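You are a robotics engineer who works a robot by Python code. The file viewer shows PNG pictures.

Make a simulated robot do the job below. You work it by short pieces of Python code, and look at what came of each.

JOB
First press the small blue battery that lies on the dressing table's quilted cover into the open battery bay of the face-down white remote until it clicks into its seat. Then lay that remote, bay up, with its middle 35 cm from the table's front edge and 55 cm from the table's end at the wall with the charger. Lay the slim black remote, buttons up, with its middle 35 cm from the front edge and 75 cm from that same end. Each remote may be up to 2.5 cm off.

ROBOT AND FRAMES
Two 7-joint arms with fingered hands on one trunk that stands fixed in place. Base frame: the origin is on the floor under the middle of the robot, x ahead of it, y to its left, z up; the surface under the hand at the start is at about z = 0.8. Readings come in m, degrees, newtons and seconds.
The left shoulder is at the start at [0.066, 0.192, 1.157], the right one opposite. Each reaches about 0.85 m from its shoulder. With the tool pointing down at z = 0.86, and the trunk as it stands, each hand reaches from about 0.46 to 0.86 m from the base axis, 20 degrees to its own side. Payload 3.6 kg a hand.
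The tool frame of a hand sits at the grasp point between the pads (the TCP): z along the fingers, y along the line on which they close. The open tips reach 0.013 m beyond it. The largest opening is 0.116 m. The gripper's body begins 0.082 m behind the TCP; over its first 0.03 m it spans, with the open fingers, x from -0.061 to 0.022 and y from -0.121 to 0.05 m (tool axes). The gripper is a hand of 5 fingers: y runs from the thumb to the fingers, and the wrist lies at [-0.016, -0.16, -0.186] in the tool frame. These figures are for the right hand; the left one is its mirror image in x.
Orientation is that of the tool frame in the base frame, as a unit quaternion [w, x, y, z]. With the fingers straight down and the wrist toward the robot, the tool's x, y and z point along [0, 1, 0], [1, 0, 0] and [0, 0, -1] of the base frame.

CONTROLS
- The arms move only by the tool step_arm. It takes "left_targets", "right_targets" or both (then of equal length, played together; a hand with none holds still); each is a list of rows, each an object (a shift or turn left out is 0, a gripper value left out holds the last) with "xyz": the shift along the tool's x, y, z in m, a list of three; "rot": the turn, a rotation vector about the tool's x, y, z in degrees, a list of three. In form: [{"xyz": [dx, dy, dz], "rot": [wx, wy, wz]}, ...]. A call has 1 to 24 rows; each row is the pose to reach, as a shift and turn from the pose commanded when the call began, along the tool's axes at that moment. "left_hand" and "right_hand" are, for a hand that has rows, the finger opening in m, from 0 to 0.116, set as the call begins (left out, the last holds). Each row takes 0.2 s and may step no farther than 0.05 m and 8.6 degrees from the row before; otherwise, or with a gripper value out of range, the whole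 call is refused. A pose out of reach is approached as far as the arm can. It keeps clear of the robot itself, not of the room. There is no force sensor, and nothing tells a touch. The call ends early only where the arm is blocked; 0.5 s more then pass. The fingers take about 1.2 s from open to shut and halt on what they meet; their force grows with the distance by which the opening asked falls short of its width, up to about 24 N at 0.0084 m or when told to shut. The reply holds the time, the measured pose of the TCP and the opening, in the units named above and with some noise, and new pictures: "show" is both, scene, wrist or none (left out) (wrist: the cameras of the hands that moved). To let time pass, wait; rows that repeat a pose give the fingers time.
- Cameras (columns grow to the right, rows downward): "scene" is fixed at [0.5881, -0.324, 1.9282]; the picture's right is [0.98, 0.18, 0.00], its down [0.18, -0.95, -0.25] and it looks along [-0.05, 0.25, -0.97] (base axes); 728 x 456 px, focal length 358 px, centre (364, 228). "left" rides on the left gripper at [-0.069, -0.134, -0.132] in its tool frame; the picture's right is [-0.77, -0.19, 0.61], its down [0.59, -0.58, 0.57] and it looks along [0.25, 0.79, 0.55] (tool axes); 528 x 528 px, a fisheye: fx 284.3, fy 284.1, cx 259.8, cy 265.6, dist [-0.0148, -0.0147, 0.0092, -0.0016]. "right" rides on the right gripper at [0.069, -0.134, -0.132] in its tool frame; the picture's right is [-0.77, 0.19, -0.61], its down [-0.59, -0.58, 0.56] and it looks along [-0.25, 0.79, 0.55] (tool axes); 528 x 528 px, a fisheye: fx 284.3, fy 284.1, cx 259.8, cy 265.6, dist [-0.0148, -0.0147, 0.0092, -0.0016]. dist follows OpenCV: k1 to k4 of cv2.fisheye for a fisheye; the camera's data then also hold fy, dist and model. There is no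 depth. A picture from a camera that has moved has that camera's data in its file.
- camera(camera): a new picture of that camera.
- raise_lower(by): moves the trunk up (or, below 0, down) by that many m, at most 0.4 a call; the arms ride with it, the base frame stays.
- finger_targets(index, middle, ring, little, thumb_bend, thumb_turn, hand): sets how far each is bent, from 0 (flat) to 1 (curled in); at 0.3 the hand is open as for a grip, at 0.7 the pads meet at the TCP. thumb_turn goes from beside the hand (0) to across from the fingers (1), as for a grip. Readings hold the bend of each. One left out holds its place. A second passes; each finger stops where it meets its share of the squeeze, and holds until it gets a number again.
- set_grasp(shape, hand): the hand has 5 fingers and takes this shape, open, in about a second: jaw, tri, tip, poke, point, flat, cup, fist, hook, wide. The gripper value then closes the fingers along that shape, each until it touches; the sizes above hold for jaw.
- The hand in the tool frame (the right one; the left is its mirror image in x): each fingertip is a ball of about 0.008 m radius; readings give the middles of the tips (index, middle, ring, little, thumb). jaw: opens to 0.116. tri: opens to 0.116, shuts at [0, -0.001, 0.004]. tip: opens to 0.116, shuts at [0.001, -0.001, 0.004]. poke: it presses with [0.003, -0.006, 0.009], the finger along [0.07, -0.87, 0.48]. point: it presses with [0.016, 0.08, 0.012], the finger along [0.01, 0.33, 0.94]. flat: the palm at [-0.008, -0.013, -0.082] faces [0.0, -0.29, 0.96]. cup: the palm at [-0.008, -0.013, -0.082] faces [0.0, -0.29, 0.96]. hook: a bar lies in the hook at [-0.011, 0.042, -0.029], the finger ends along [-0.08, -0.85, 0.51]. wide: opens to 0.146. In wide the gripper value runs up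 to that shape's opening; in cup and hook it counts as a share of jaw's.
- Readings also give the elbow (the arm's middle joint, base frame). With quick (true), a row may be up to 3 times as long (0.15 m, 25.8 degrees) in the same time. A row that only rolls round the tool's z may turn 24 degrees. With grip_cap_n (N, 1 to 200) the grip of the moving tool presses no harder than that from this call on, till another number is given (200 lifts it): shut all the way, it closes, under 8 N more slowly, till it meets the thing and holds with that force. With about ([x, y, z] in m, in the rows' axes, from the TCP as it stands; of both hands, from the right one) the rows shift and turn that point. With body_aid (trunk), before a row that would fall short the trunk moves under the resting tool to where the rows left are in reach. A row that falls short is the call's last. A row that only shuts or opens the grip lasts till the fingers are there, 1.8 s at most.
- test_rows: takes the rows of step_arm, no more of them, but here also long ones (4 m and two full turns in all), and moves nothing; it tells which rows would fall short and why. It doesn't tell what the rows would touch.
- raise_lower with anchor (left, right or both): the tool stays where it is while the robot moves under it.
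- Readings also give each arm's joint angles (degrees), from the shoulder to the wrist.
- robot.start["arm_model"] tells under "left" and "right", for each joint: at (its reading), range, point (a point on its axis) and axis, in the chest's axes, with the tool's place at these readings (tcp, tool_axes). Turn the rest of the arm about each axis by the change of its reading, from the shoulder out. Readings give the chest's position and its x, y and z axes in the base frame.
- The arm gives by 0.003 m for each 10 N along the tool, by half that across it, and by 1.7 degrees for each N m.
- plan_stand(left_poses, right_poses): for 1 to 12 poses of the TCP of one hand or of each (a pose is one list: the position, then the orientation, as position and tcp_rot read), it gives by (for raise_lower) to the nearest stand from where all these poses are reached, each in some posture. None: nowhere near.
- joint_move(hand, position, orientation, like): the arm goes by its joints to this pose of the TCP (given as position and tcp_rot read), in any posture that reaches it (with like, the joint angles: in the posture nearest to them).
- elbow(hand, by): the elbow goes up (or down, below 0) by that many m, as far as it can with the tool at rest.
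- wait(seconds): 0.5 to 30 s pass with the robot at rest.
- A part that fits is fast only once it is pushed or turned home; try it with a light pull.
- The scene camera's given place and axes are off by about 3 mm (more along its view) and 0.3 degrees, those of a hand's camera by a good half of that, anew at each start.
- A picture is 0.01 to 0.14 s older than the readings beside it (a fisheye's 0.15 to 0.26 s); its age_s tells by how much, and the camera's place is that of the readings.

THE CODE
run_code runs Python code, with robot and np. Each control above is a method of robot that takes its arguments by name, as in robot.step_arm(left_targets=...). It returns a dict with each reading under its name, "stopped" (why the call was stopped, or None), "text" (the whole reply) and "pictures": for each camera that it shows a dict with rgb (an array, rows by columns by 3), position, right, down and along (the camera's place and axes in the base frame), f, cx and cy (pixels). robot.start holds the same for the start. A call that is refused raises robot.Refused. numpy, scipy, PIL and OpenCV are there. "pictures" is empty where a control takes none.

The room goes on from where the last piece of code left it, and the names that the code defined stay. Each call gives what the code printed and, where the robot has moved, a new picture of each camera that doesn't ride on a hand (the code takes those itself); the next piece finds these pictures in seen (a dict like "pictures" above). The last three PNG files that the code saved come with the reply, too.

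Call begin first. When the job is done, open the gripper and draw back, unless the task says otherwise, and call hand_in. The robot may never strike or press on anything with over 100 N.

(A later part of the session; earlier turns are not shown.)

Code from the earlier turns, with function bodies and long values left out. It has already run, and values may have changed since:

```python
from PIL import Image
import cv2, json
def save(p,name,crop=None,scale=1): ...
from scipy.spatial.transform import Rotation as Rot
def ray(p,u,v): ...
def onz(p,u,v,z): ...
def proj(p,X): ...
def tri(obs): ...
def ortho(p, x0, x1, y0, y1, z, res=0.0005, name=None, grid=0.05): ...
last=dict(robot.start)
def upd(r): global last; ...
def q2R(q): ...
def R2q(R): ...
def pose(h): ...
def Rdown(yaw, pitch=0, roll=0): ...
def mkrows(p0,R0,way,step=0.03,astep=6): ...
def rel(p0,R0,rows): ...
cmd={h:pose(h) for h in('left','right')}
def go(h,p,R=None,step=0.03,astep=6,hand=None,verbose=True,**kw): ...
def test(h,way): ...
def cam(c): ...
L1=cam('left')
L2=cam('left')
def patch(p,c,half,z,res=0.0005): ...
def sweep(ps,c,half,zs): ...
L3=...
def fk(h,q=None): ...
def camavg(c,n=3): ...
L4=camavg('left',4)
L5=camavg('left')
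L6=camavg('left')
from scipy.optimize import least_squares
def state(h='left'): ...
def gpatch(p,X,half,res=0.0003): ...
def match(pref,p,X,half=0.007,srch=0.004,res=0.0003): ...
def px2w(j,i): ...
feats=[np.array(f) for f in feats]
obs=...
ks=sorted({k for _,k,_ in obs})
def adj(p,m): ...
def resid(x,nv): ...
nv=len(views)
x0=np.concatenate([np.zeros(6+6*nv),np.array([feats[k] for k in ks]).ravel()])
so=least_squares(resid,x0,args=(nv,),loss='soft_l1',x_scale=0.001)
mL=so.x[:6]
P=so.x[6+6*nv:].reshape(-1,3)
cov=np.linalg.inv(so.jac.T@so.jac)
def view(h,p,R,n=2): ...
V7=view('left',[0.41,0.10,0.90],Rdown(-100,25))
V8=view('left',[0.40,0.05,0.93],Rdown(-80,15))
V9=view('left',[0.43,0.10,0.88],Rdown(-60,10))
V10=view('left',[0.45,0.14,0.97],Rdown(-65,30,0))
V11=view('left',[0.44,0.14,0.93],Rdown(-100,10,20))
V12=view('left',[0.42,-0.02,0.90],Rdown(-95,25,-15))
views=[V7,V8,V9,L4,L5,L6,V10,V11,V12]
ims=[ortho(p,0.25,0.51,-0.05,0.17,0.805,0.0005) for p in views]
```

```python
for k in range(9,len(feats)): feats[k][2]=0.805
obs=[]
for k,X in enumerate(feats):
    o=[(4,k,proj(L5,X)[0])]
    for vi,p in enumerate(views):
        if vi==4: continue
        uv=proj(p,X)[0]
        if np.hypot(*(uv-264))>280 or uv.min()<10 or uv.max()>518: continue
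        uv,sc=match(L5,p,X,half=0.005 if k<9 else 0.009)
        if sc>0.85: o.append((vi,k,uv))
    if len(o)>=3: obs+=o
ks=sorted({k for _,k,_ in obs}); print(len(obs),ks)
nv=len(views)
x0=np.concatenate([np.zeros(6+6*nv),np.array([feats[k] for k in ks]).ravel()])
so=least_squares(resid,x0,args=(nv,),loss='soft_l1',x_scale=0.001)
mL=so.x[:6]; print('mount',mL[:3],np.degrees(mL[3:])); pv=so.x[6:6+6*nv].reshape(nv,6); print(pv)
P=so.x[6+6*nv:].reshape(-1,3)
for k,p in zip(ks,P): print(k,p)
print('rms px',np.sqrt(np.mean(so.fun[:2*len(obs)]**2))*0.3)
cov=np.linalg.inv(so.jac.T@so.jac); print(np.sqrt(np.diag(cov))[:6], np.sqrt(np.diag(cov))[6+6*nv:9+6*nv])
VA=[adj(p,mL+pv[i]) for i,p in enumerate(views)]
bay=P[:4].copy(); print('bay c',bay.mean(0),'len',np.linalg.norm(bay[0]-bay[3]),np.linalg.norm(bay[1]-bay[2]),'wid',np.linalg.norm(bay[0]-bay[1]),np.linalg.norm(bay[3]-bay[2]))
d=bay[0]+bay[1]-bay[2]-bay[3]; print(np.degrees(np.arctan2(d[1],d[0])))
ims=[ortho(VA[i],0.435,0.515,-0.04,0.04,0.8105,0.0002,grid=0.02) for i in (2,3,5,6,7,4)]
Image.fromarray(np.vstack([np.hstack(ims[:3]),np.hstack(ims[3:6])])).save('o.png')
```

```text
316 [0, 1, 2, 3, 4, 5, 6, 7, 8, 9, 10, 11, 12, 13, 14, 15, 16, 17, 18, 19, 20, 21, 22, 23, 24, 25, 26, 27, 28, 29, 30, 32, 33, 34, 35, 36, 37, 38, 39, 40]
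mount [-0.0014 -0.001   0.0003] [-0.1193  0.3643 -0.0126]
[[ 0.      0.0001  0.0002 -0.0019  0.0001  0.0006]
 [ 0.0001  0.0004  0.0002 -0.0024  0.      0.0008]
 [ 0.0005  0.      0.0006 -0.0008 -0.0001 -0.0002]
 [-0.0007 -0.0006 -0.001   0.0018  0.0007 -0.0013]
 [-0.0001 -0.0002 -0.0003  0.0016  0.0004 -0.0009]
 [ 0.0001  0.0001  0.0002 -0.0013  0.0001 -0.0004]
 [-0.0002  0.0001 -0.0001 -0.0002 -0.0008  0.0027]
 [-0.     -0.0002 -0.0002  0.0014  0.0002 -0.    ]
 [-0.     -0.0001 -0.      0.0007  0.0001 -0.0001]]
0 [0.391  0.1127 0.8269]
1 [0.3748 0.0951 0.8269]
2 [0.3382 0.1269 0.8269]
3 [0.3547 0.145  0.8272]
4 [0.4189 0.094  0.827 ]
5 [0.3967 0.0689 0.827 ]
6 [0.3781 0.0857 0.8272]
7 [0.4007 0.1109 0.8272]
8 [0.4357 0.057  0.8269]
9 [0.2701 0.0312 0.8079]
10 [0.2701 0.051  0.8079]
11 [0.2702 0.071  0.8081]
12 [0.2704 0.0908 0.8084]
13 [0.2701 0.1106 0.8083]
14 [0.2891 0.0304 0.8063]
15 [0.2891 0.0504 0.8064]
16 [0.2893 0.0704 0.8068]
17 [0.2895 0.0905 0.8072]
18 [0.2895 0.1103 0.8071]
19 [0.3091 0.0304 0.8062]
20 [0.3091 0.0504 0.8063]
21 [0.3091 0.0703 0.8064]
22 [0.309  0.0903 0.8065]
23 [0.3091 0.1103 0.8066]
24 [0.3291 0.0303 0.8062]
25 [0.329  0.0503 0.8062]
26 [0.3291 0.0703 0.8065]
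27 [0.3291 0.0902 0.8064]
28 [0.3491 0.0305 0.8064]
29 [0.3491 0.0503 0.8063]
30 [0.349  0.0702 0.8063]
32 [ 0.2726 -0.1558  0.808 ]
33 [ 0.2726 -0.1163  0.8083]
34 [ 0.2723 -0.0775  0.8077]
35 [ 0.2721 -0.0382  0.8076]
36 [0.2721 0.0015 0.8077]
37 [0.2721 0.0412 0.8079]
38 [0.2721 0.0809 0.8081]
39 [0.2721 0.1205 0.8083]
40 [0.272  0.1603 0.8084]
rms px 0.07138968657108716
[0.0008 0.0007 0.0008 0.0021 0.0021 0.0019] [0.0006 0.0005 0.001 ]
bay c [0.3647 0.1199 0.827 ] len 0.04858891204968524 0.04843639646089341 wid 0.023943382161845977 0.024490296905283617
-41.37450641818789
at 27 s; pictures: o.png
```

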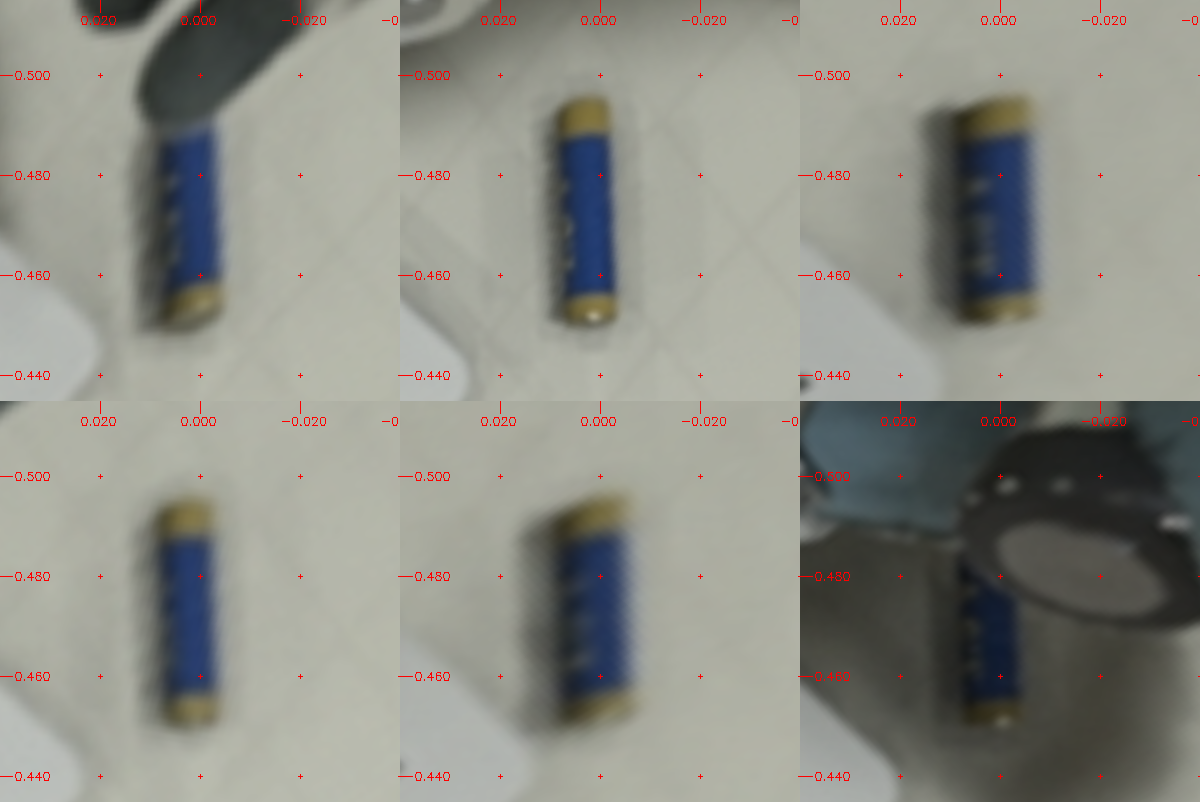

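```python
go('left',[0.4725,0.0025,0.89],Rdown(-88.5))
def grip(h,w,n=1,**kw):
    r=upd(robot.step_arm(**{h+'_targets':[{'xyz':[0,0,0]}]*n,h+'_hand':w},**kw)); return r
r=upd(robot.set_grasp(shape='tri',hand='left')); print(r['text'])
for w in (0.08,0.05,0.035,0.025,0.018,0.0105,0.0):
    grip('left',w); upd(robot.wait(seconds=0.5)); print(w,last['left_width'],last['left_bend'],last['left_fingertips'])
    if w==0.0105: T1=camavg('left',2)
state()
save(T1,'l.png',scale=2)
```

```text
left at [0.4705 0.0016 0.8911] err [-0.002  -0.0009  0.0011] ang [ 0.   -0.11 -0.01] w 0.1157 elbow [0.2772, 0.3517, 0.9885] q [46.2, 40.6, -30.4, 102.7, 87.9, -72.9, -39.3]
time: 29.4
left_position: [0.4705, 0.0017, 0.8913]
left_tcp_rot: [0.0, 1.0, 0.013, 0.001]
left_width: 0.1068
left_shape: tri
left_bend: [0.3, 0.3, 0.92, 0.93, 0.36, 0.98]
left_fingertips: [[-0.0096, 0.0663, 0.0048], [0.0101, 0.0658, 0.005], [0.0259, -0.0259, -0.045], [0.0368, -0.029, -0.0527], [-0.0004, -0.0667, 0.0036]]
left_joint angles: [46.2, 40.6, -30.3, 102.7, 87.9, -72.9, -39.2]
left_elbow: [0.2772, 0.3517, 0.9885]
right_position: [0.5517, -0.2334, 1.0097]
right_tcp_rot: [-0.001, 0.706, 0.708, -0.001]
right_width: 0.116
right_shape: jaw
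right_bend: [0.3, 0.3, 0.3, 0.3, 0.3, 0.98]
right_fingertips: [[0.0087, 0.0659, 0.0054], [-0.0098, 0.0659, 0.0046], [-0.0279, 0.0661, 0.0004], [-0.044, 0.0653, -0.0202], [-0.0002, -0.0671, 0.0036]]
right_joint angles: [39.5, 56.5, -8.2, 124.7, 43.3, -92.6, 41.9]
right_elbow: [0.2331, -0.4281, 1.0333]
trunk travel left (down, up): [-0.35, 0.412]
chest position: [0.0357, -0.0005, 1.1565]
chest axes: [[0.9933, 0.0, -0.116], [0.0, 1.0, 0.0001], [0.116, -0.0001, 0.9933]]
0.08 0.0795 [0.43, 0.43, 0.95, 0.96, 0.43, 0.99] [[-0.009, 0.0476, 0.0046], [0.0097, 0.0469, 0.0043], [0.0258, -0.0263, -0.0509], [0.0361, -0.029, -0.0596], [-0.0004, -0.0477, 0.0049]]
0.05 0.0512 [0.53, 0.53, 0.95, 0.96, 0.52, 1.0] [[-0.01, 0.033, 0.0053], [0.0108, 0.0332, 0.0038], [0.0247, -0.0279, -0.051], [0.0361, -0.029, -0.0596], [-0.0003, -0.0344, 0.0053]]
0.035 0.0364 [0.58, 0.58, 0.95, 0.96, 0.57, 1.0] [[-0.0086, 0.0246, 0.0056], [0.0107, 0.0247, 0.0042], [0.025, -0.0272, -0.0511], [0.0371, -0.0291, -0.0597], [-0.0003, -0.0259, 0.0037]]
0.025 0.0259 [0.61, 0.62, 0.95, 0.96, 0.6, 1.0] [[-0.0088, 0.0196, 0.0041], [0.01, 0.0202, 0.0059], [0.0245, -0.0273, -0.0511], [0.0371, -0.0291, -0.0597], [0.0004, -0.0212, 0.0031]]
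0.018 0.0167 [0.64, 0.64, 0.95, 0.96, 0.65, 1.0] [[-0.0093, 0.0176, 0.0053], [0.0097, 0.0164, 0.0042], [0.0245, -0.0273, -0.0511], [0.0371, -0.0291, -0.0597], [0.0004, -0.0176, 0.0018]]
0.0105 0.011 [0.66, 0.66, 0.95, 0.96, 0.66, 1.0] [[-0.0089, 0.0128, 0.0055], [0.0101, 0.0126, 0.0036], [0.0246, -0.0267, -0.0518], [0.0367, -0.0289, -0.0605], [0.0001, -0.0144, 0.0044]]
0.0 0.0 [0.71, 0.71, 0.99, 1.0, 0.7, 1.0] [[-0.0094, 0.0049, 0.0041], [0.0102, 0.0044, 0.004], [0.0255, -0.0278, -0.0573], [0.0371, -0.0287, -0.0663], [0.0001, -0.0039, 0.0012]]
left [0.4705 0.0016 0.8912] err [-0.002  -0.0009  0.0012] ang [ 0.   -0.11 -0.01] w 0.0 chest [0.0357, -0.0005, 1.1565]
at 42 s; pictures: scene, l.png
```

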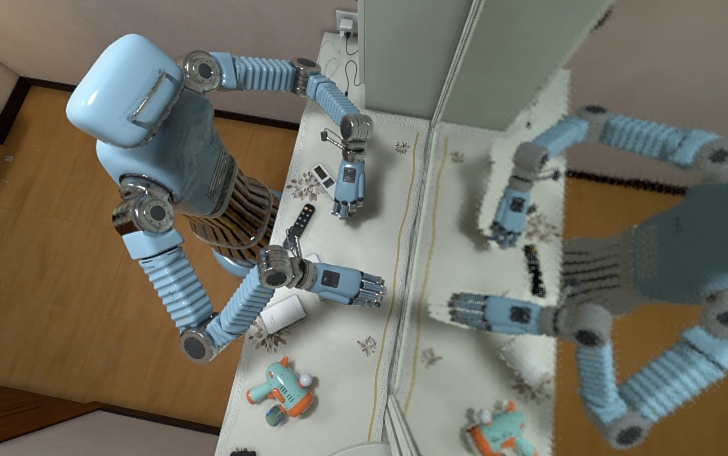

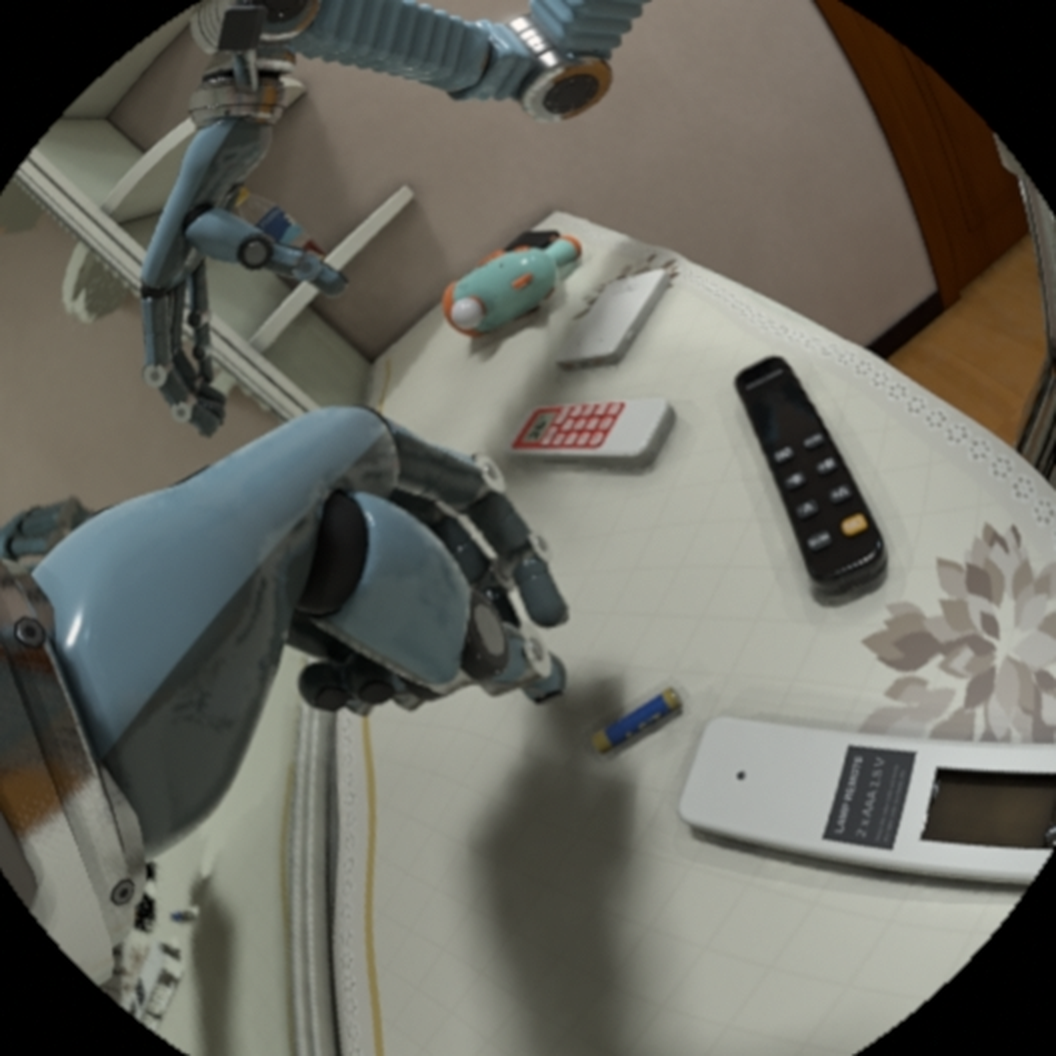

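```python
def camL(n=2): return adj(camavg('left',n),mL)
def fine(h,p,R=None,tol=0.0005,it=4,step=0.02,**kw):
    p=np.array(p,float)
    if R is None: R=tgt[h][1]
    off=cmd[h][0]-pose(h)[0]
    if np.linalg.norm(off)>0.005: off=off*0
    tgt[h]=(p,R)
    go(h,p+off,R,step=step,verbose=False,**kw); upd(robot.wait(seconds=0.5))
    for i in range(it):
        e=p-pose(h)[0]
        if np.linalg.norm(e)<tol: break
        if np.linalg.norm(cmd[h][0]+e*0.8-p)>0.006: print('large offset',cmd[h][0]-p,e); break
        go(h,cmd[h][0]+e*0.8,R,verbose=False); upd(robot.wait(seconds=0.5))
    pm,Rm=pose(h)
    print(h,pm,'err',pm-p,'cmd-meas',cmd[h][0]-pm,'ang',np.degrees(Rot.from_matrix(Rm@R.T).as_rotvec()).round(2),'w',last[h+'_width'])
tgt={h:cmd[h] for h in cmd}
grip('left',0.026)
fine('left',[0.4725,0.003,0.845],Rdown(-88.5))
A=camL()
fine('left',[0.4725,0.003,0.824])
B=camL()
def crop(p,X,half=50,scale=6,marks=None):
    u,v=proj(p,X)[0].round().astype(int)
    im=Image.fromarray(np.asarray(p['rgb']).astype(np.uint8)).crop((u-half,v-half,u+half,v+half)).resize((2*half*scale,)*2,Image.LANCZOS)
    im=np.array(im)
    if marks is not None:
        for m in proj(p,np.array(marks)):
            cv2.drawMarker(im,(int((m[0]-u+half+0.5)*scale),int((m[1]-v+half+0.5)*scale)),(255,0,0),cv2.MARKER_CROSS,8,1)
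    return im
def tips(h):
    p,R=pose(h); return p+np.array(last[h+'_fingertips'])@R.T
bat=np.array([0.4725,0.0035,0.812])
Image.fromarray(np.hstack([crop(A,bat,60,7),crop(B,bat,60,7,marks=list(tips('left')[[0,1,4]])+[bat+[0.022,0,0],bat-[0.022,0,0]])])).save('a.png')
```

```text
left [0.4725 0.0024 0.8459] err [ 0.     -0.0006  0.0009] cmd-meas [ 0.0014  0.002  -0.0019] ang [ 0.   -0.11 -0.01] w 0.0265
left [0.4715 0.0045 0.8243] err [-0.001   0.0015  0.0003] cmd-meas [ 0.0008 -0.0014 -0.0011] ang [ 0.   -0.11 -0.01] w 0.0265
at 54 s; pictures: scene, a.png
```

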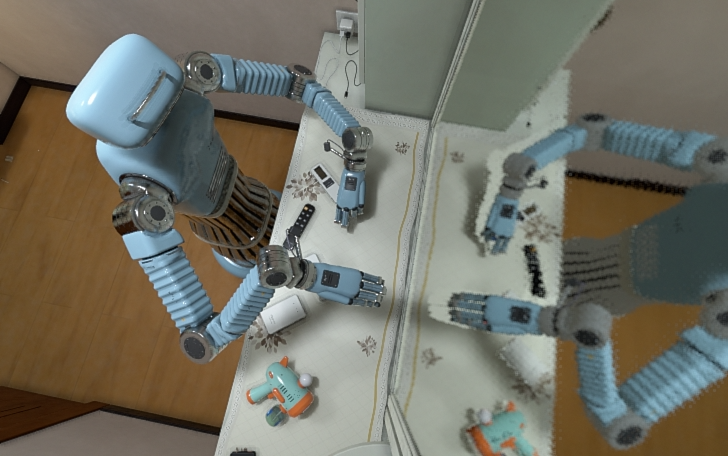

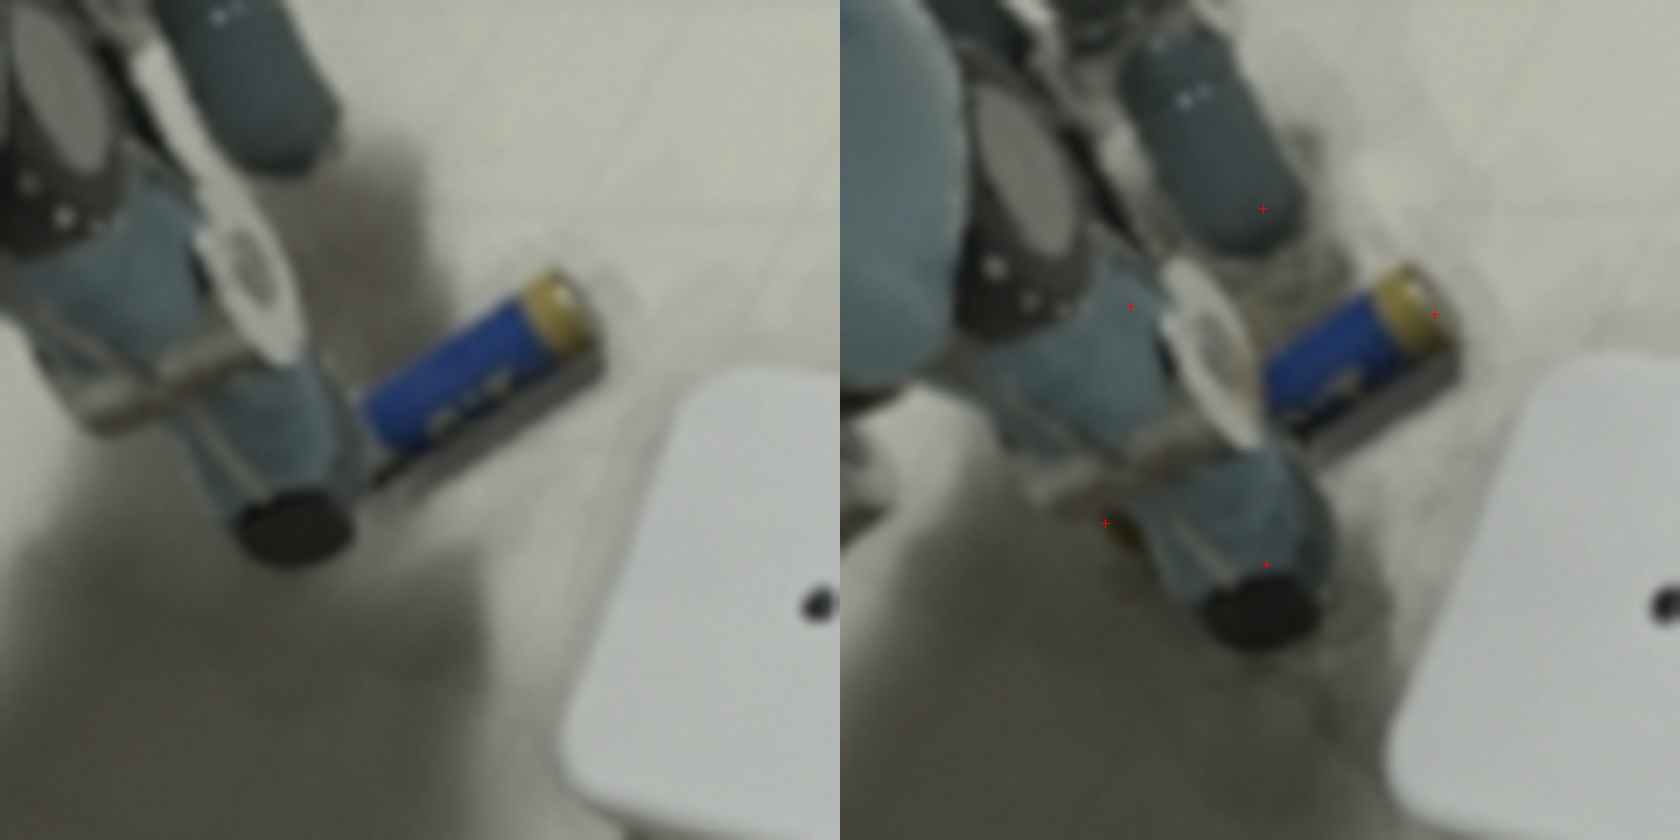

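```python
def nudge(h,d,w=0.5):
    go(h,cmd[h][0]+np.array(d),verbose=False); upd(robot.wait(seconds=w)); pm,Rm=pose(h)
    print('cmd',cmd[h][0],'meas',pm,'diff',pm-cmd[h][0],'ang',np.degrees(Rot.from_matrix(Rm@cmd[h][1].T).as_rotvec()).round(2),'w',last[h+'_width'],last[h+'_bend'])
for i in range(5): nudge('left',[0,0,-0.001])
print(tips('left'))
B=camL(); Image.fromarray(crop(B,bat,60,8,marks=list(tips('left')[[0,1,4]]))).save('a.png')
```

```text
cmd [0.4723 0.0031 0.8222] meas [0.4713 0.0024 0.8249] diff [-0.001  -0.0007  0.0027] ang [ 0.   -0.11 -0.01] w 0.0265 [0.61, 0.61, 0.95, 0.96, 0.6, 1.0]
cmd [0.4723 0.0031 0.8212] meas [0.4724 0.0025 0.8205] diff [ 0.0001 -0.0006 -0.0007] ang [ 0.   -0.11 -0.01] w 0.0265 [0.61, 0.61, 0.95, 0.96, 0.6, 1.0]
cmd [0.4723 0.0031 0.8202] meas [0.472  0.0042 0.8213] diff [-0.0003  0.0011  0.0011] ang [ 0.   -0.11 -0.01] w 0.0265 [0.61, 0.61, 0.95, 0.96, 0.6, 1.0]
cmd [0.4723 0.0031 0.8192] meas [0.4729 0.003  0.8212] diff [ 0.0006 -0.0001  0.002 ] ang [ 0.   -0.11 -0.01] w 0.0265 [0.61, 0.61, 0.95, 0.96, 0.6, 1.0]
cmd [0.4723 0.0031 0.8182] meas [0.4727 0.0025 0.8195] diff [ 0.0004 -0.0006  0.0013] ang [ 0.   -0.11 -0.01] w 0.0265 [0.61, 0.61, 0.95, 0.96, 0.6, 1.0]
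[[ 0.463  -0.0179  0.8152]
 [ 0.4825 -0.0181  0.814 ]
 [ 0.4976  0.0307  0.8699]
 [ 0.5083  0.0325  0.8801]
 [ 0.4731  0.0247  0.816 ]]
at 59 s; pictures: scene, a.png
```

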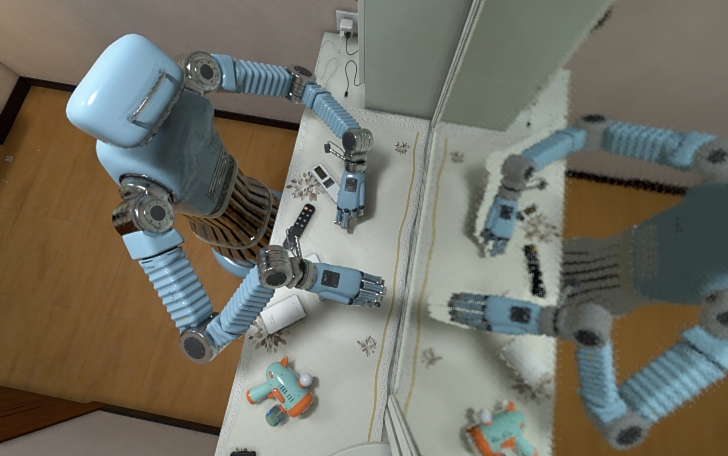

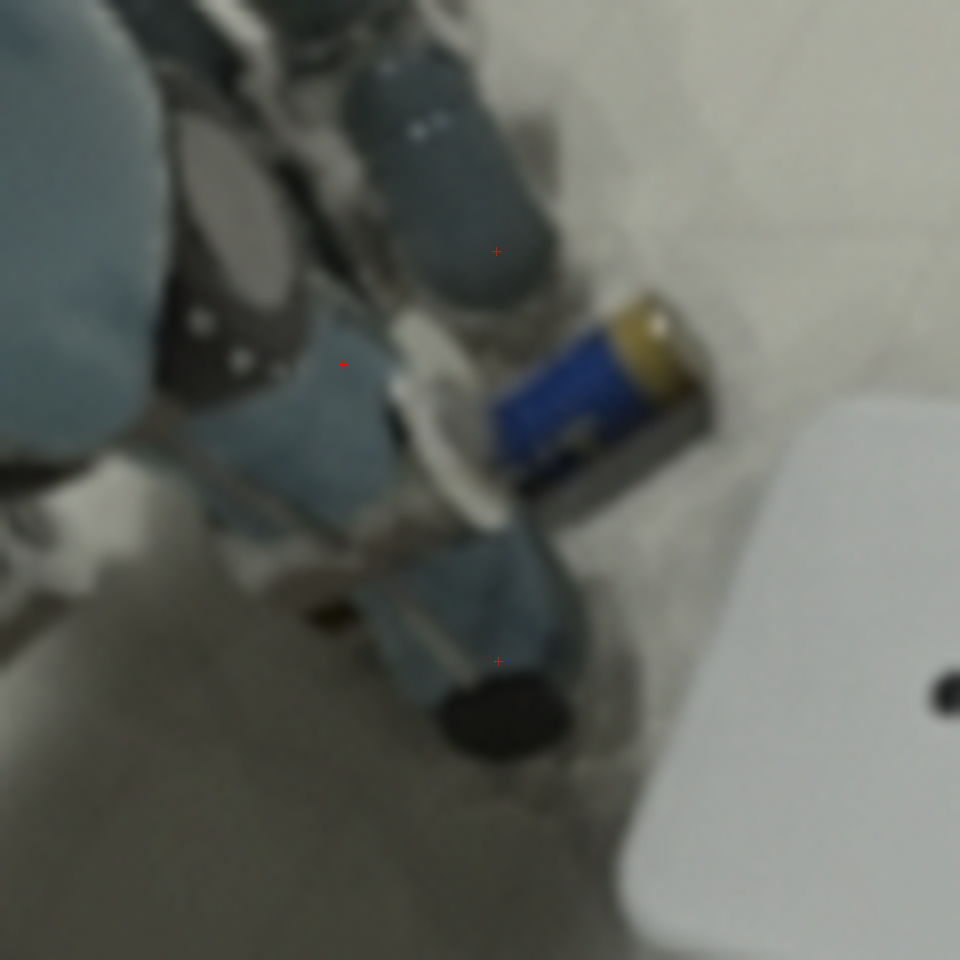

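```python
ref=None
for d in (0,0.001,0.001,0.001,-0.001,-0.001,-0.001):
    go('left',cmd['left'][0]+[0,0,d],verbose=False); upd(robot.wait(seconds=0.5)); p=cam('left'); pm,Rm=pose('left')
    pa=adj(p,mL)
    if ref is None: ref=pa
    X=P[8]; uv,sc=match(ref,pa,X,half=0.006,srch=0.006)
    print('cmd',cmd['left'][0],'meas-cmd',pm-cmd['left'][0],'cam-cmd',p['position']-cmd['left'][0]-cmd['left'][1]@[-0.069,-0.134,-0.132],'dot uv',uv,'dot xy',onz(pa,*uv,X[2])[:2], 'fk-cmd',fk('left')[0][-1]-cmd['left'][0])
```

```text
cmd [0.4723 0.0031 0.8182] meas-cmd [ 0.0004 -0.0005  0.0014] cam-cmd [ 0.0002 -0.0016  0.0023] dot uv [331.0678 354.8357] dot xy [0.4357 0.057 ] fk-cmd [ 0.0006 -0.0013  0.0004]
cmd [0.4723 0.0031 0.8192] meas-cmd [-0.0002 -0.0019  0.0003] cam-cmd [ 0.001  -0.0021  0.0028] dot uv [332.6919 355.3345] dot xy [0.4363 0.0562] fk-cmd [ 0.0012 -0.0015  0.0007]
cmd [0.4723 0.0031 0.8202] meas-cmd [0.0011 0.0003 0.0001] cam-cmd [ 0.0005 -0.0007  0.0025] dot uv [332.849  354.2399] dot xy [0.4356 0.0564] fk-cmd [ 0.0014 -0.      0.0004]
cmd [0.4723 0.0031 0.8212] meas-cmd [-0.0002 -0.0009  0.0009] cam-cmd [ 0.0003 -0.0015  0.0031] dot uv [334.0255 356.3702] dot xy [0.4354 0.0566] fk-cmd [ 0.0017 -0.0009  0.0015]
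cmd [0.4723 0.0031 0.8202] meas-cmd [0.0003 0.0006 0.0015] cam-cmd [-0.0008 -0.0002  0.0035] dot uv [331.1926 355.4696] dot xy [0.4356 0.0566] fk-cmd [0.0002 0.0003 0.0007]
cmd [0.4723 0.0031 0.8192] meas-cmd [0.0004 0.0006 0.0025] cam-cmd [-0.0007 -0.0002  0.0045] dot uv [331.2929 355.3089] dot xy [0.4356 0.0566] fk-cmd [0.0002 0.0003 0.0017]
cmd [0.4723 0.0031 0.8182] meas-cmd [0.0012 0.0012 0.0012] cam-cmd [0.0007 0.0005 0.0022] dot uv [330.6761 353.9165] dot xy [0.4363 0.0584] fk-cmd [0.0008 0.0002 0.0012]
at 65 s; pictures: scene
```

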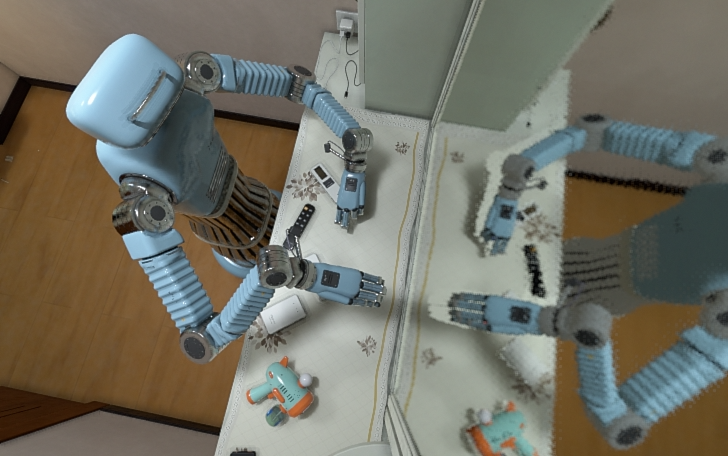

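```python
def nud(d,h='left'):
    go(h,cmd[h][0]+np.array(d),verbose=False); upd(robot.wait(seconds=0.5)); p=cam(h); pm,Rm=pose(h)
    print('cmd',cmd[h][0],'meas-cmd',pm-cmd[h][0],'cam-cmd',p['position']-cmd[h][0]-cmd[h][1]@[-0.069 if h=='left' else 0.069,-0.134,-0.132],'along',p['along'],'tipz',np.array(last[h+'_fingertips'])[[0,1,4],2],last[h+'_bend'],last[h+'_width'])
    return p
for i in range(4): p=nud([0,0,-0.001])
B=camL(); Image.fromarray(crop(B,bat,60,8,marks=list(tips('left')[[0,1,4]]))).save('a.png')
```

```text
cmd [0.4723 0.0031 0.8172] meas-cmd [0.0012 0.0013 0.0022] cam-cmd [0.0007 0.0005 0.0033] along [ 0.2708 -0.7878 -0.5531] tipz [0.0043 0.0055 0.0035] [0.61, 0.61, 0.95, 0.96, 0.6, 1.0] 0.0265
cmd [0.4723 0.0031 0.8162] meas-cmd [-0.0006 -0.0001  0.0024] cam-cmd [ 0.0006 -0.0001  0.0032] along [ 0.2707 -0.7875 -0.5538] tipz [0.0043 0.0055 0.0035] [0.61, 0.61, 0.95, 0.96, 0.6, 1.0] 0.0265
cmd [0.4723 0.0031 0.8152] meas-cmd [0.0012 0.0008 0.0028] cam-cmd [0.0005 0.     0.0036] along [ 0.2697 -0.7875 -0.5542] tipz [0.0043 0.0055 0.0035] [0.61, 0.61, 0.95, 0.96, 0.6, 1.0] 0.0265
cmd [0.4723 0.0031 0.8142] meas-cmd [0.     0.0002 0.002 ] cam-cmd [ 0.0003 -0.0003  0.0026] along [ 0.2715 -0.7879 -0.5527] tipz [0.0035 0.0055 0.0035] [0.61, 0.61, 0.95, 0.96, 0.6, 1.0] 0.0273
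at 70 s; pictures: scene, a.png
```

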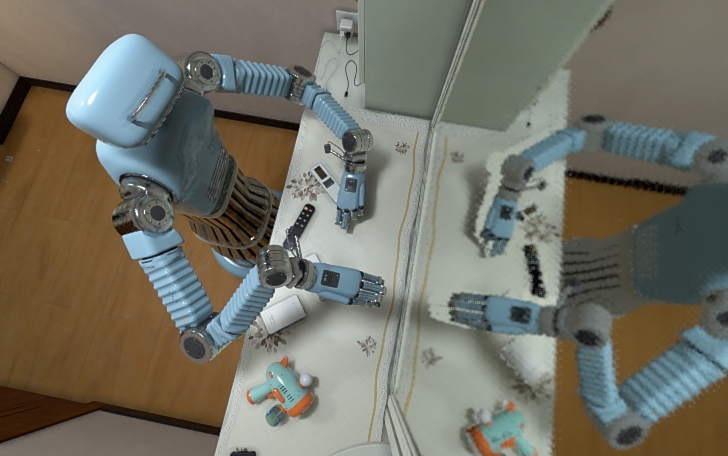

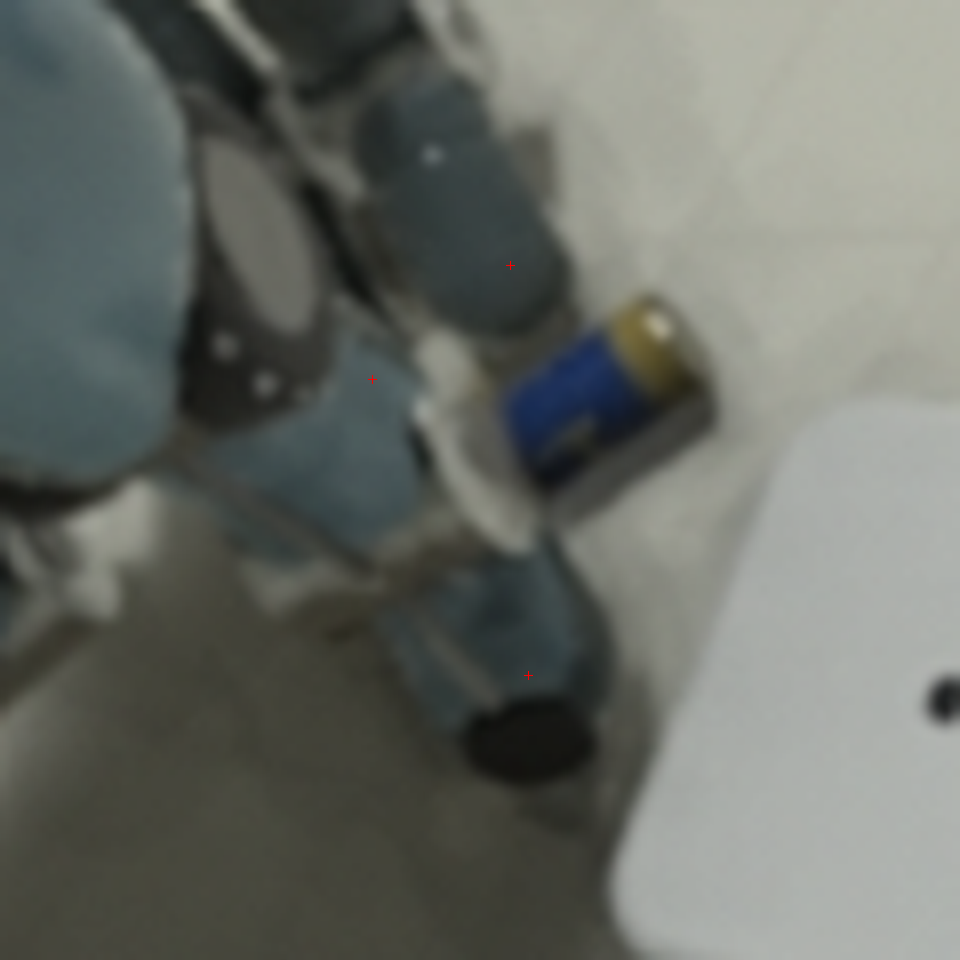

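```python
p=nud([0,0,0.0008])
r=grip('left',0.0,grip_cap_n=6); upd(robot.wait(seconds=1.0)); print(last['left_width'],last['left_bend'],last['left_fingertips'])
B=camL(); Image.fromarray(crop(B,bat,60,8,marks=list(tips('left')[[0,1,4]]))).save('a.png')
```

```text
cmd [0.4723 0.0031 0.815 ] meas-cmd [-0.0016  0.0002  0.002 ] cam-cmd [-0.0016 -0.0003  0.0032] along [ 0.2709 -0.7881 -0.5527] tipz [0.0044 0.0055 0.0035] [0.61, 0.61, 0.95, 0.96, 0.6, 1.0] 0.027
0.0049 [0.7, 0.7, 0.98, 0.99, 0.66, 1.0] [[-0.0095, 0.0082, 0.0047], [0.0085, 0.0079, 0.0048], [0.025, -0.0271, -0.0571], [0.0362, -0.0285, -0.0664], [-0.0003, -0.0127, 0.0042]]
at 73 s; pictures: scene, a.png
```

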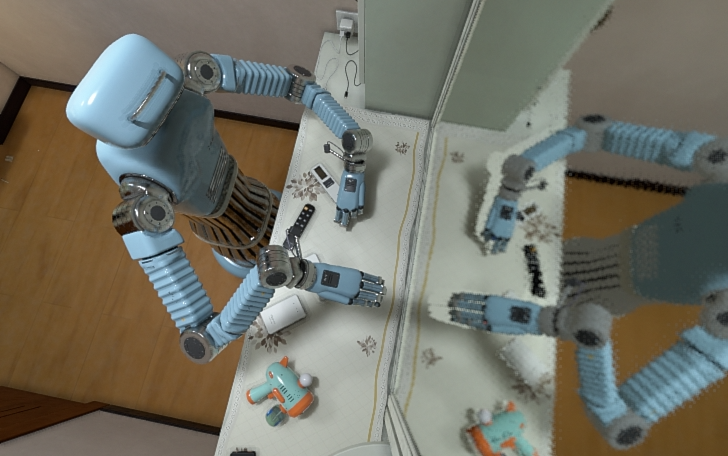

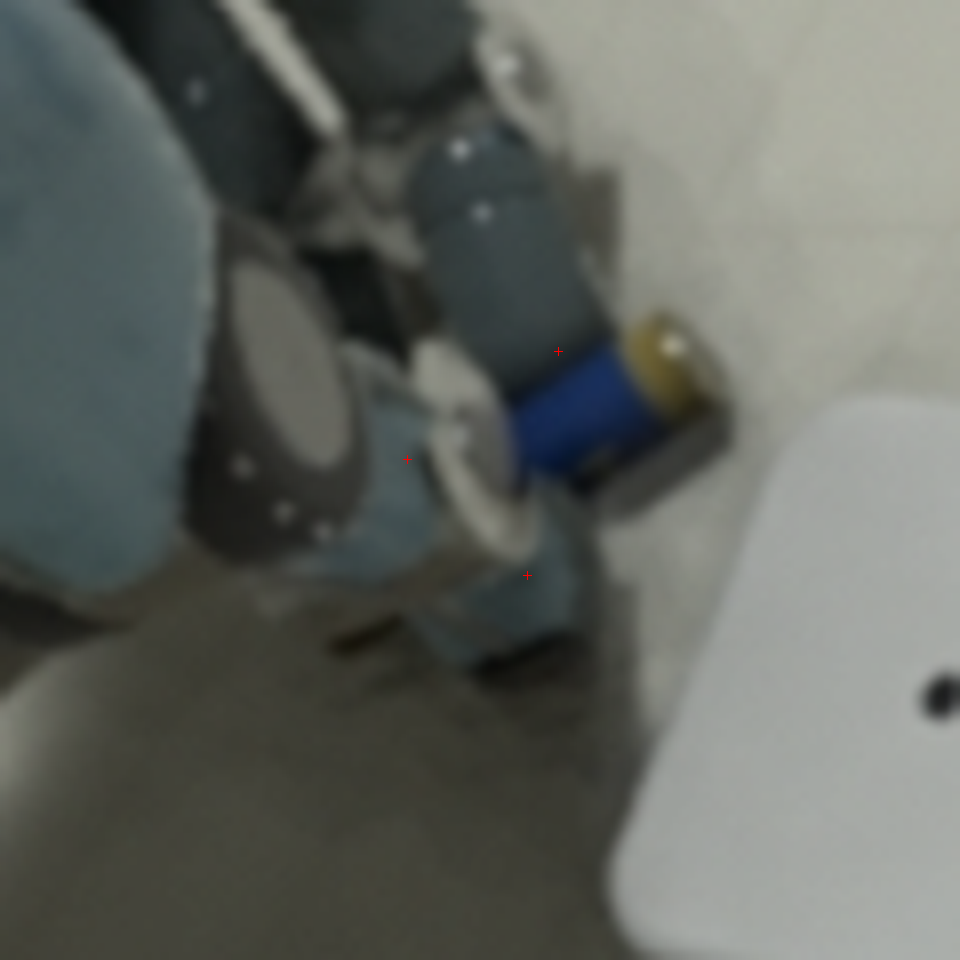

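```python
go('left',cmd['left'][0]+[0,0,0.015],step=0.003); upd(robot.wait(seconds=0.5)); print(last['left_width'],last['left_bend'],last['left_fingertips'])
B=camL(); Image.fromarray(crop(B,pose('left')[0]-[0,0,0.005],60,8,marks=list(tips('left')[[0,1,4]]))).save('a.png')
```

```text
left at [0.4725 0.002  0.8296] err [ 0.0002 -0.0011 -0.0004] ang [ 0.   -0.11 -0.01] w 0.0049 elbow [0.2637, 0.3417, 0.965] q [41.6, 38.1, -32.9, 97.8, 85.3, -69.0, -46.7]
0.0049 [0.7, 0.7, 1.0, 1.0, 0.66, 1.0] [[-0.0095, 0.0082, 0.0047], [0.0085, 0.0079, 0.0048], [0.0263, -0.0262, -0.064], [0.0375, -0.0258, -0.0722], [-0.0003, -0.0127, 0.0042]]
at 75 s; pictures: scene, a.png
```

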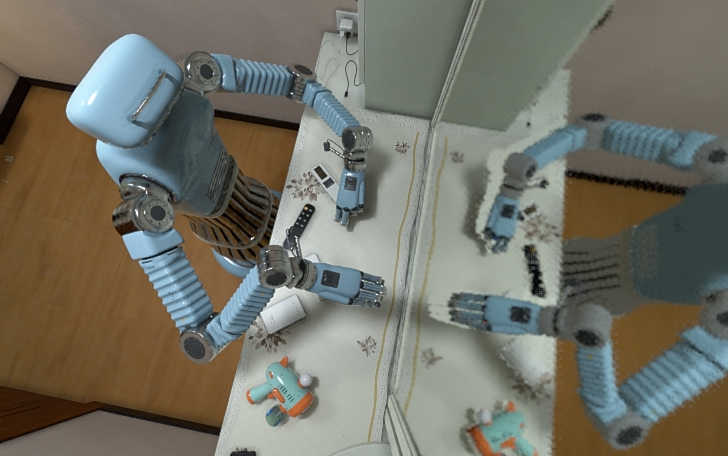

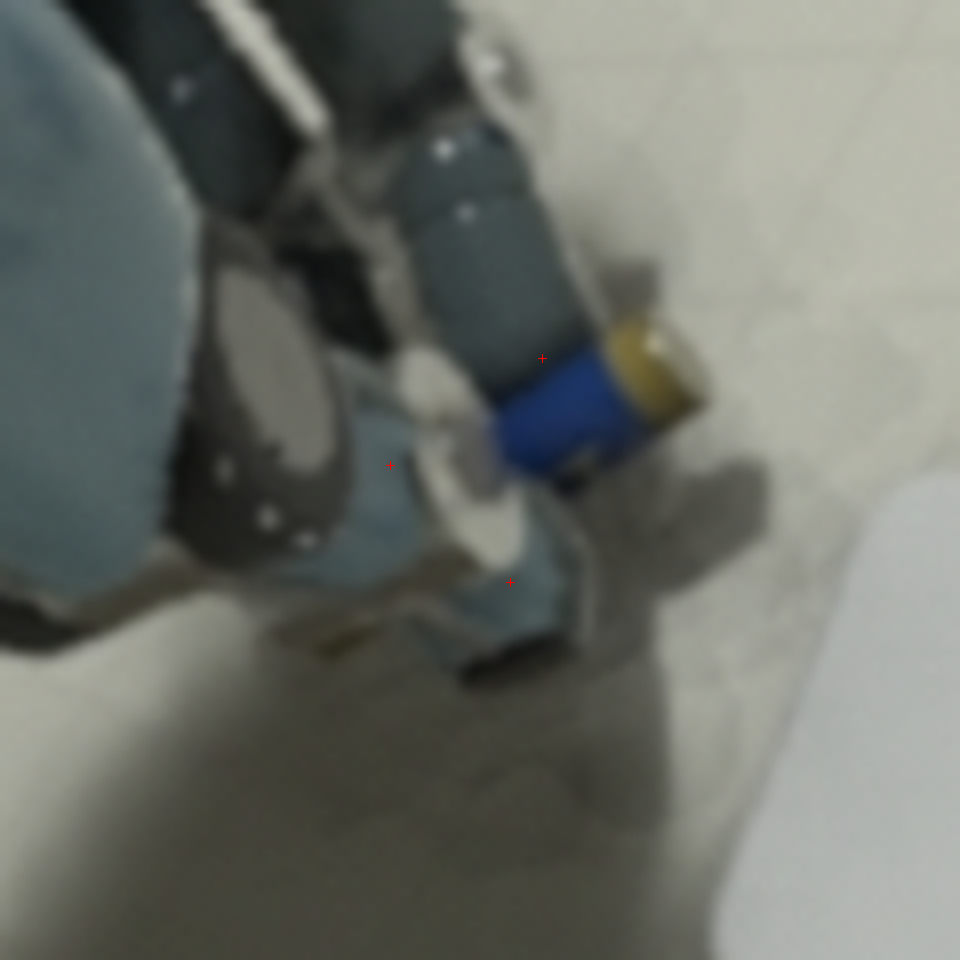

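```python
pg=adj(p,mL)  # camera at the grasp
zb=0.8115+B['position'][2]-pg['position'][2]; print(zb,B['position'],pg['position'])
def circ(c,ax,r,n=40):
    ax=ax/np.linalg.norm(ax); a=np.cross(ax,[0,0,1.]); a/=np.linalg.norm(a); b=np.cross(a,ax); t=np.linspace(0,2*np.pi,n)
    return c+r*(np.outer(np.cos(t),a)+np.outer(np.sin(t),b))
def cropl(p,X,half=50,scale=6,lines=(),col=(255,0,0),gain=1.0):
    u,v=proj(p,X)[0].round().astype(int)
    rgb=(255*(np.asarray(p['rgb'])/255.)**(1/gain)).astype(np.uint8)
    im=np.array(Image.fromarray(rgb).crop((u-half,v-half,u+half,v+half)).resize((2*half*scale,)*2,Image.LANCZOS))
    for L in lines:
        m=(proj(p,np.array(L))-[u-half-0.5,v-half-0.5])*scale
        cv2.polylines(im,[m.round().astype(np.int32)],False,col,1,cv2.LINE_AA)
    return im
def batlines(c,ax,p,r=0.00525):
    ax=np.array(ax)/np.linalg.norm(ax); n=np.cross(ax,c-p['position']); n/=np.linalg.norm(n)
    s0,s1=-0.0215,0.0215
    return [circ(c+ax*s,ax,r) for s in (s0,s0+0.0045,s1-0.0075,s1)]+[[c+ax*s0+n*r*k,c+ax*s1+n*r*k] for k in(-1,1)]
ax=np.array([np.cos(np.radians(1.5)),np.sin(np.radians(1.5)),0])
c0=np.array([0.4728,0.0035,0.8115]); c1=np.array([0.4728,0.0045,zb])
im=np.hstack([cropl(VA[3],c0,40,10,batlines(c0,ax,VA[3])),cropl(B,c1,40,10,batlines(c1,ax,B),gain=1.5)])
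Image.fromarray(im).save('a.png')
im=np.hstack([cropl(VA[5],c0,30,13,batlines(c0,ax,VA[5])),cropl(pg,c0,30,13,batlines(c0,ax,pg),gain=1.5)])
Image.fromarray(im).save('b.png')
```

```text
0.8251971100799315 [0.4    0.1326 0.9652] [0.3988 0.1339 0.9515]
at 75 s; pictures: a.png, b.png
```

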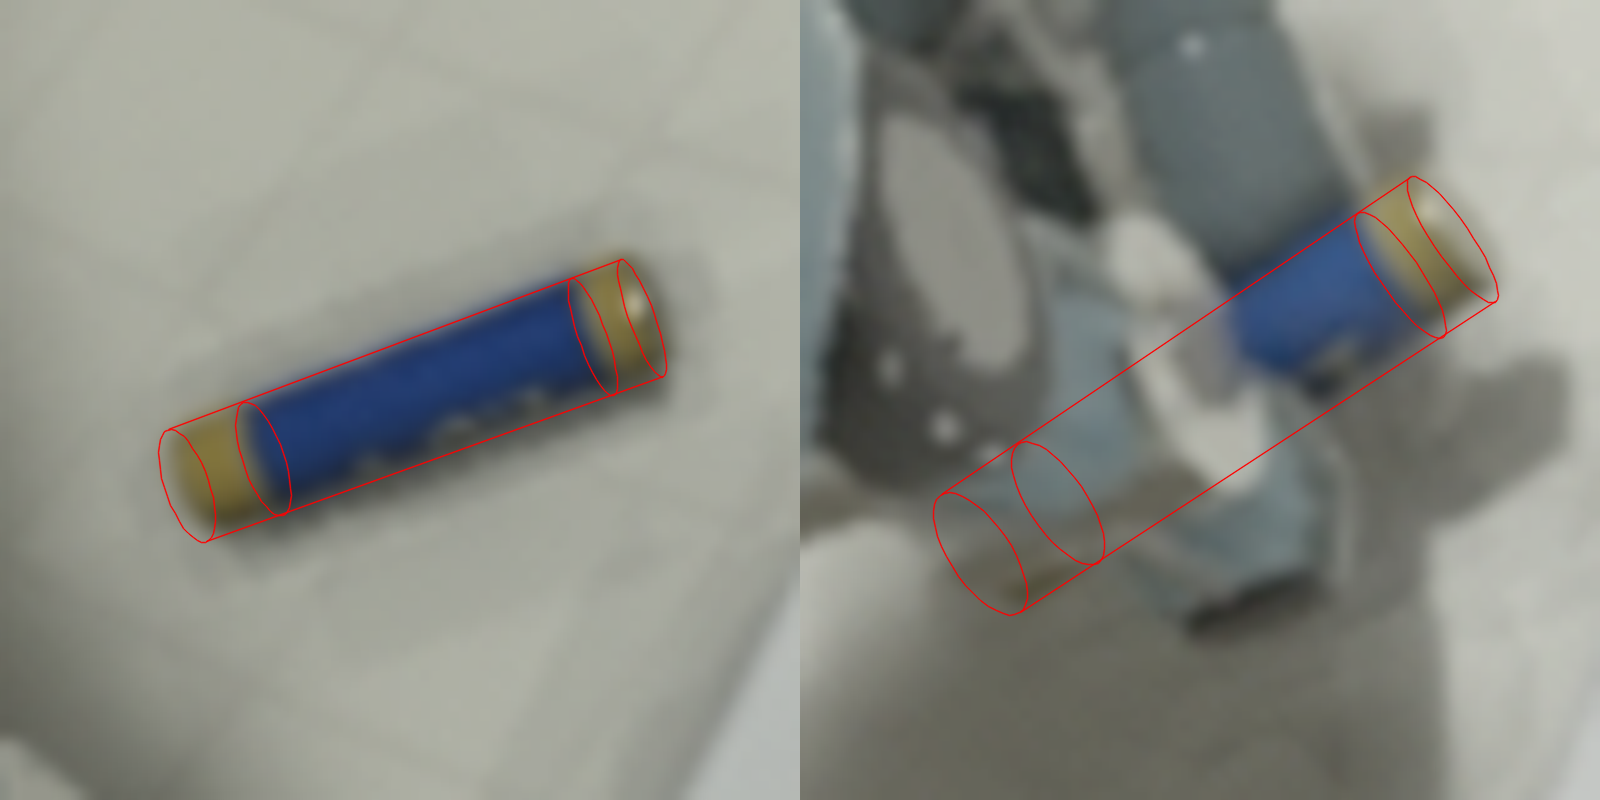

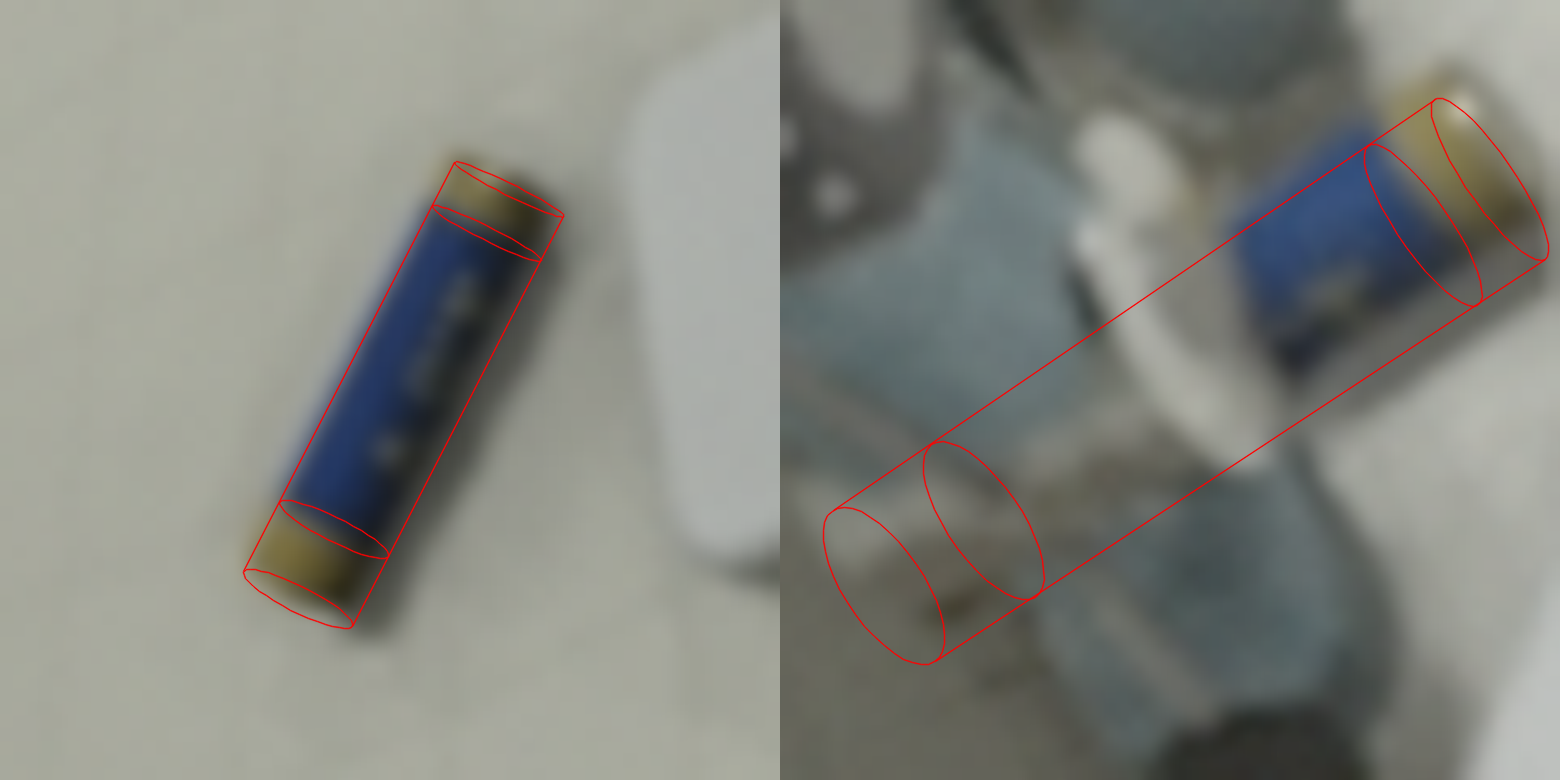

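```python
def camR(p): return np.array([p['right'],p['down'],p['along']]).T
c1=np.array([0.4728,0.0040,zb])
batc=camR(B).T@(c1-B['position']); bata=camR(B).T@ax
go('left',cmd['left'][0]+[0,0,0.04],step=0.01)
def rortho(p,c,hd,L,W,z,res=0.0001,gain=1.0,ticks=True):
    u=np.array([np.cos(np.radians(hd)),np.sin(np.radians(hd))]); v=np.array([-u[1],u[0]])
    a=np.arange(-L,L,res); b=np.arange(W,-W,-res); A_,B_=np.meshgrid(a,b)
    uv=proj(p,np.stack([c[0]+A_.ravel()*u[0]+B_.ravel()*v[0],c[1]+A_.ravel()*u[1]+B_.ravel()*v[1],np.full(A_.size,z)],-1)).astype(np.float32)
    rgb=(255*(np.asarray(p['rgb'])/255.)**(1/gain)).astype(np.uint8)
    im=np.ascontiguousarray(cv2.remap(rgb,uv[:,0].reshape(A_.shape),uv[:,1].reshape(A_.shape),cv2.INTER_CUBIC))
    if ticks:
        for s in(-0.024,0,0.024):
            for t in(-0.012,0,0.012):
                cv2.drawMarker(im,(int(round((s+L)/res)),int(round((W-t)/res))),(255,0,0),cv2.MARKER_CROSS,9,1)
    return im
bc=np.array([0.3647,0.1199]); bh=-41.4
ims=[rortho(p,bc,bh,0.031,0.018,0.827,gain=1.8) for p in VA]
Image.fromarray(np.vstack([np.hstack(ims[:3]),np.hstack(ims[3:6]),np.hstack(ims[6:])])).save('o.png')
```

```text
left at [0.4702 0.0022 0.8711] err [-0.0021 -0.0009  0.0011] ang [ 0.   -0.23 -0.01] w 0.0078 elbow [0.2721, 0.3456, 0.9784] q [44.3, 39.8, -31.2, 101.4, 86.8, -71.6, -41.6]
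at 77 s; pictures: scene, o.png
```

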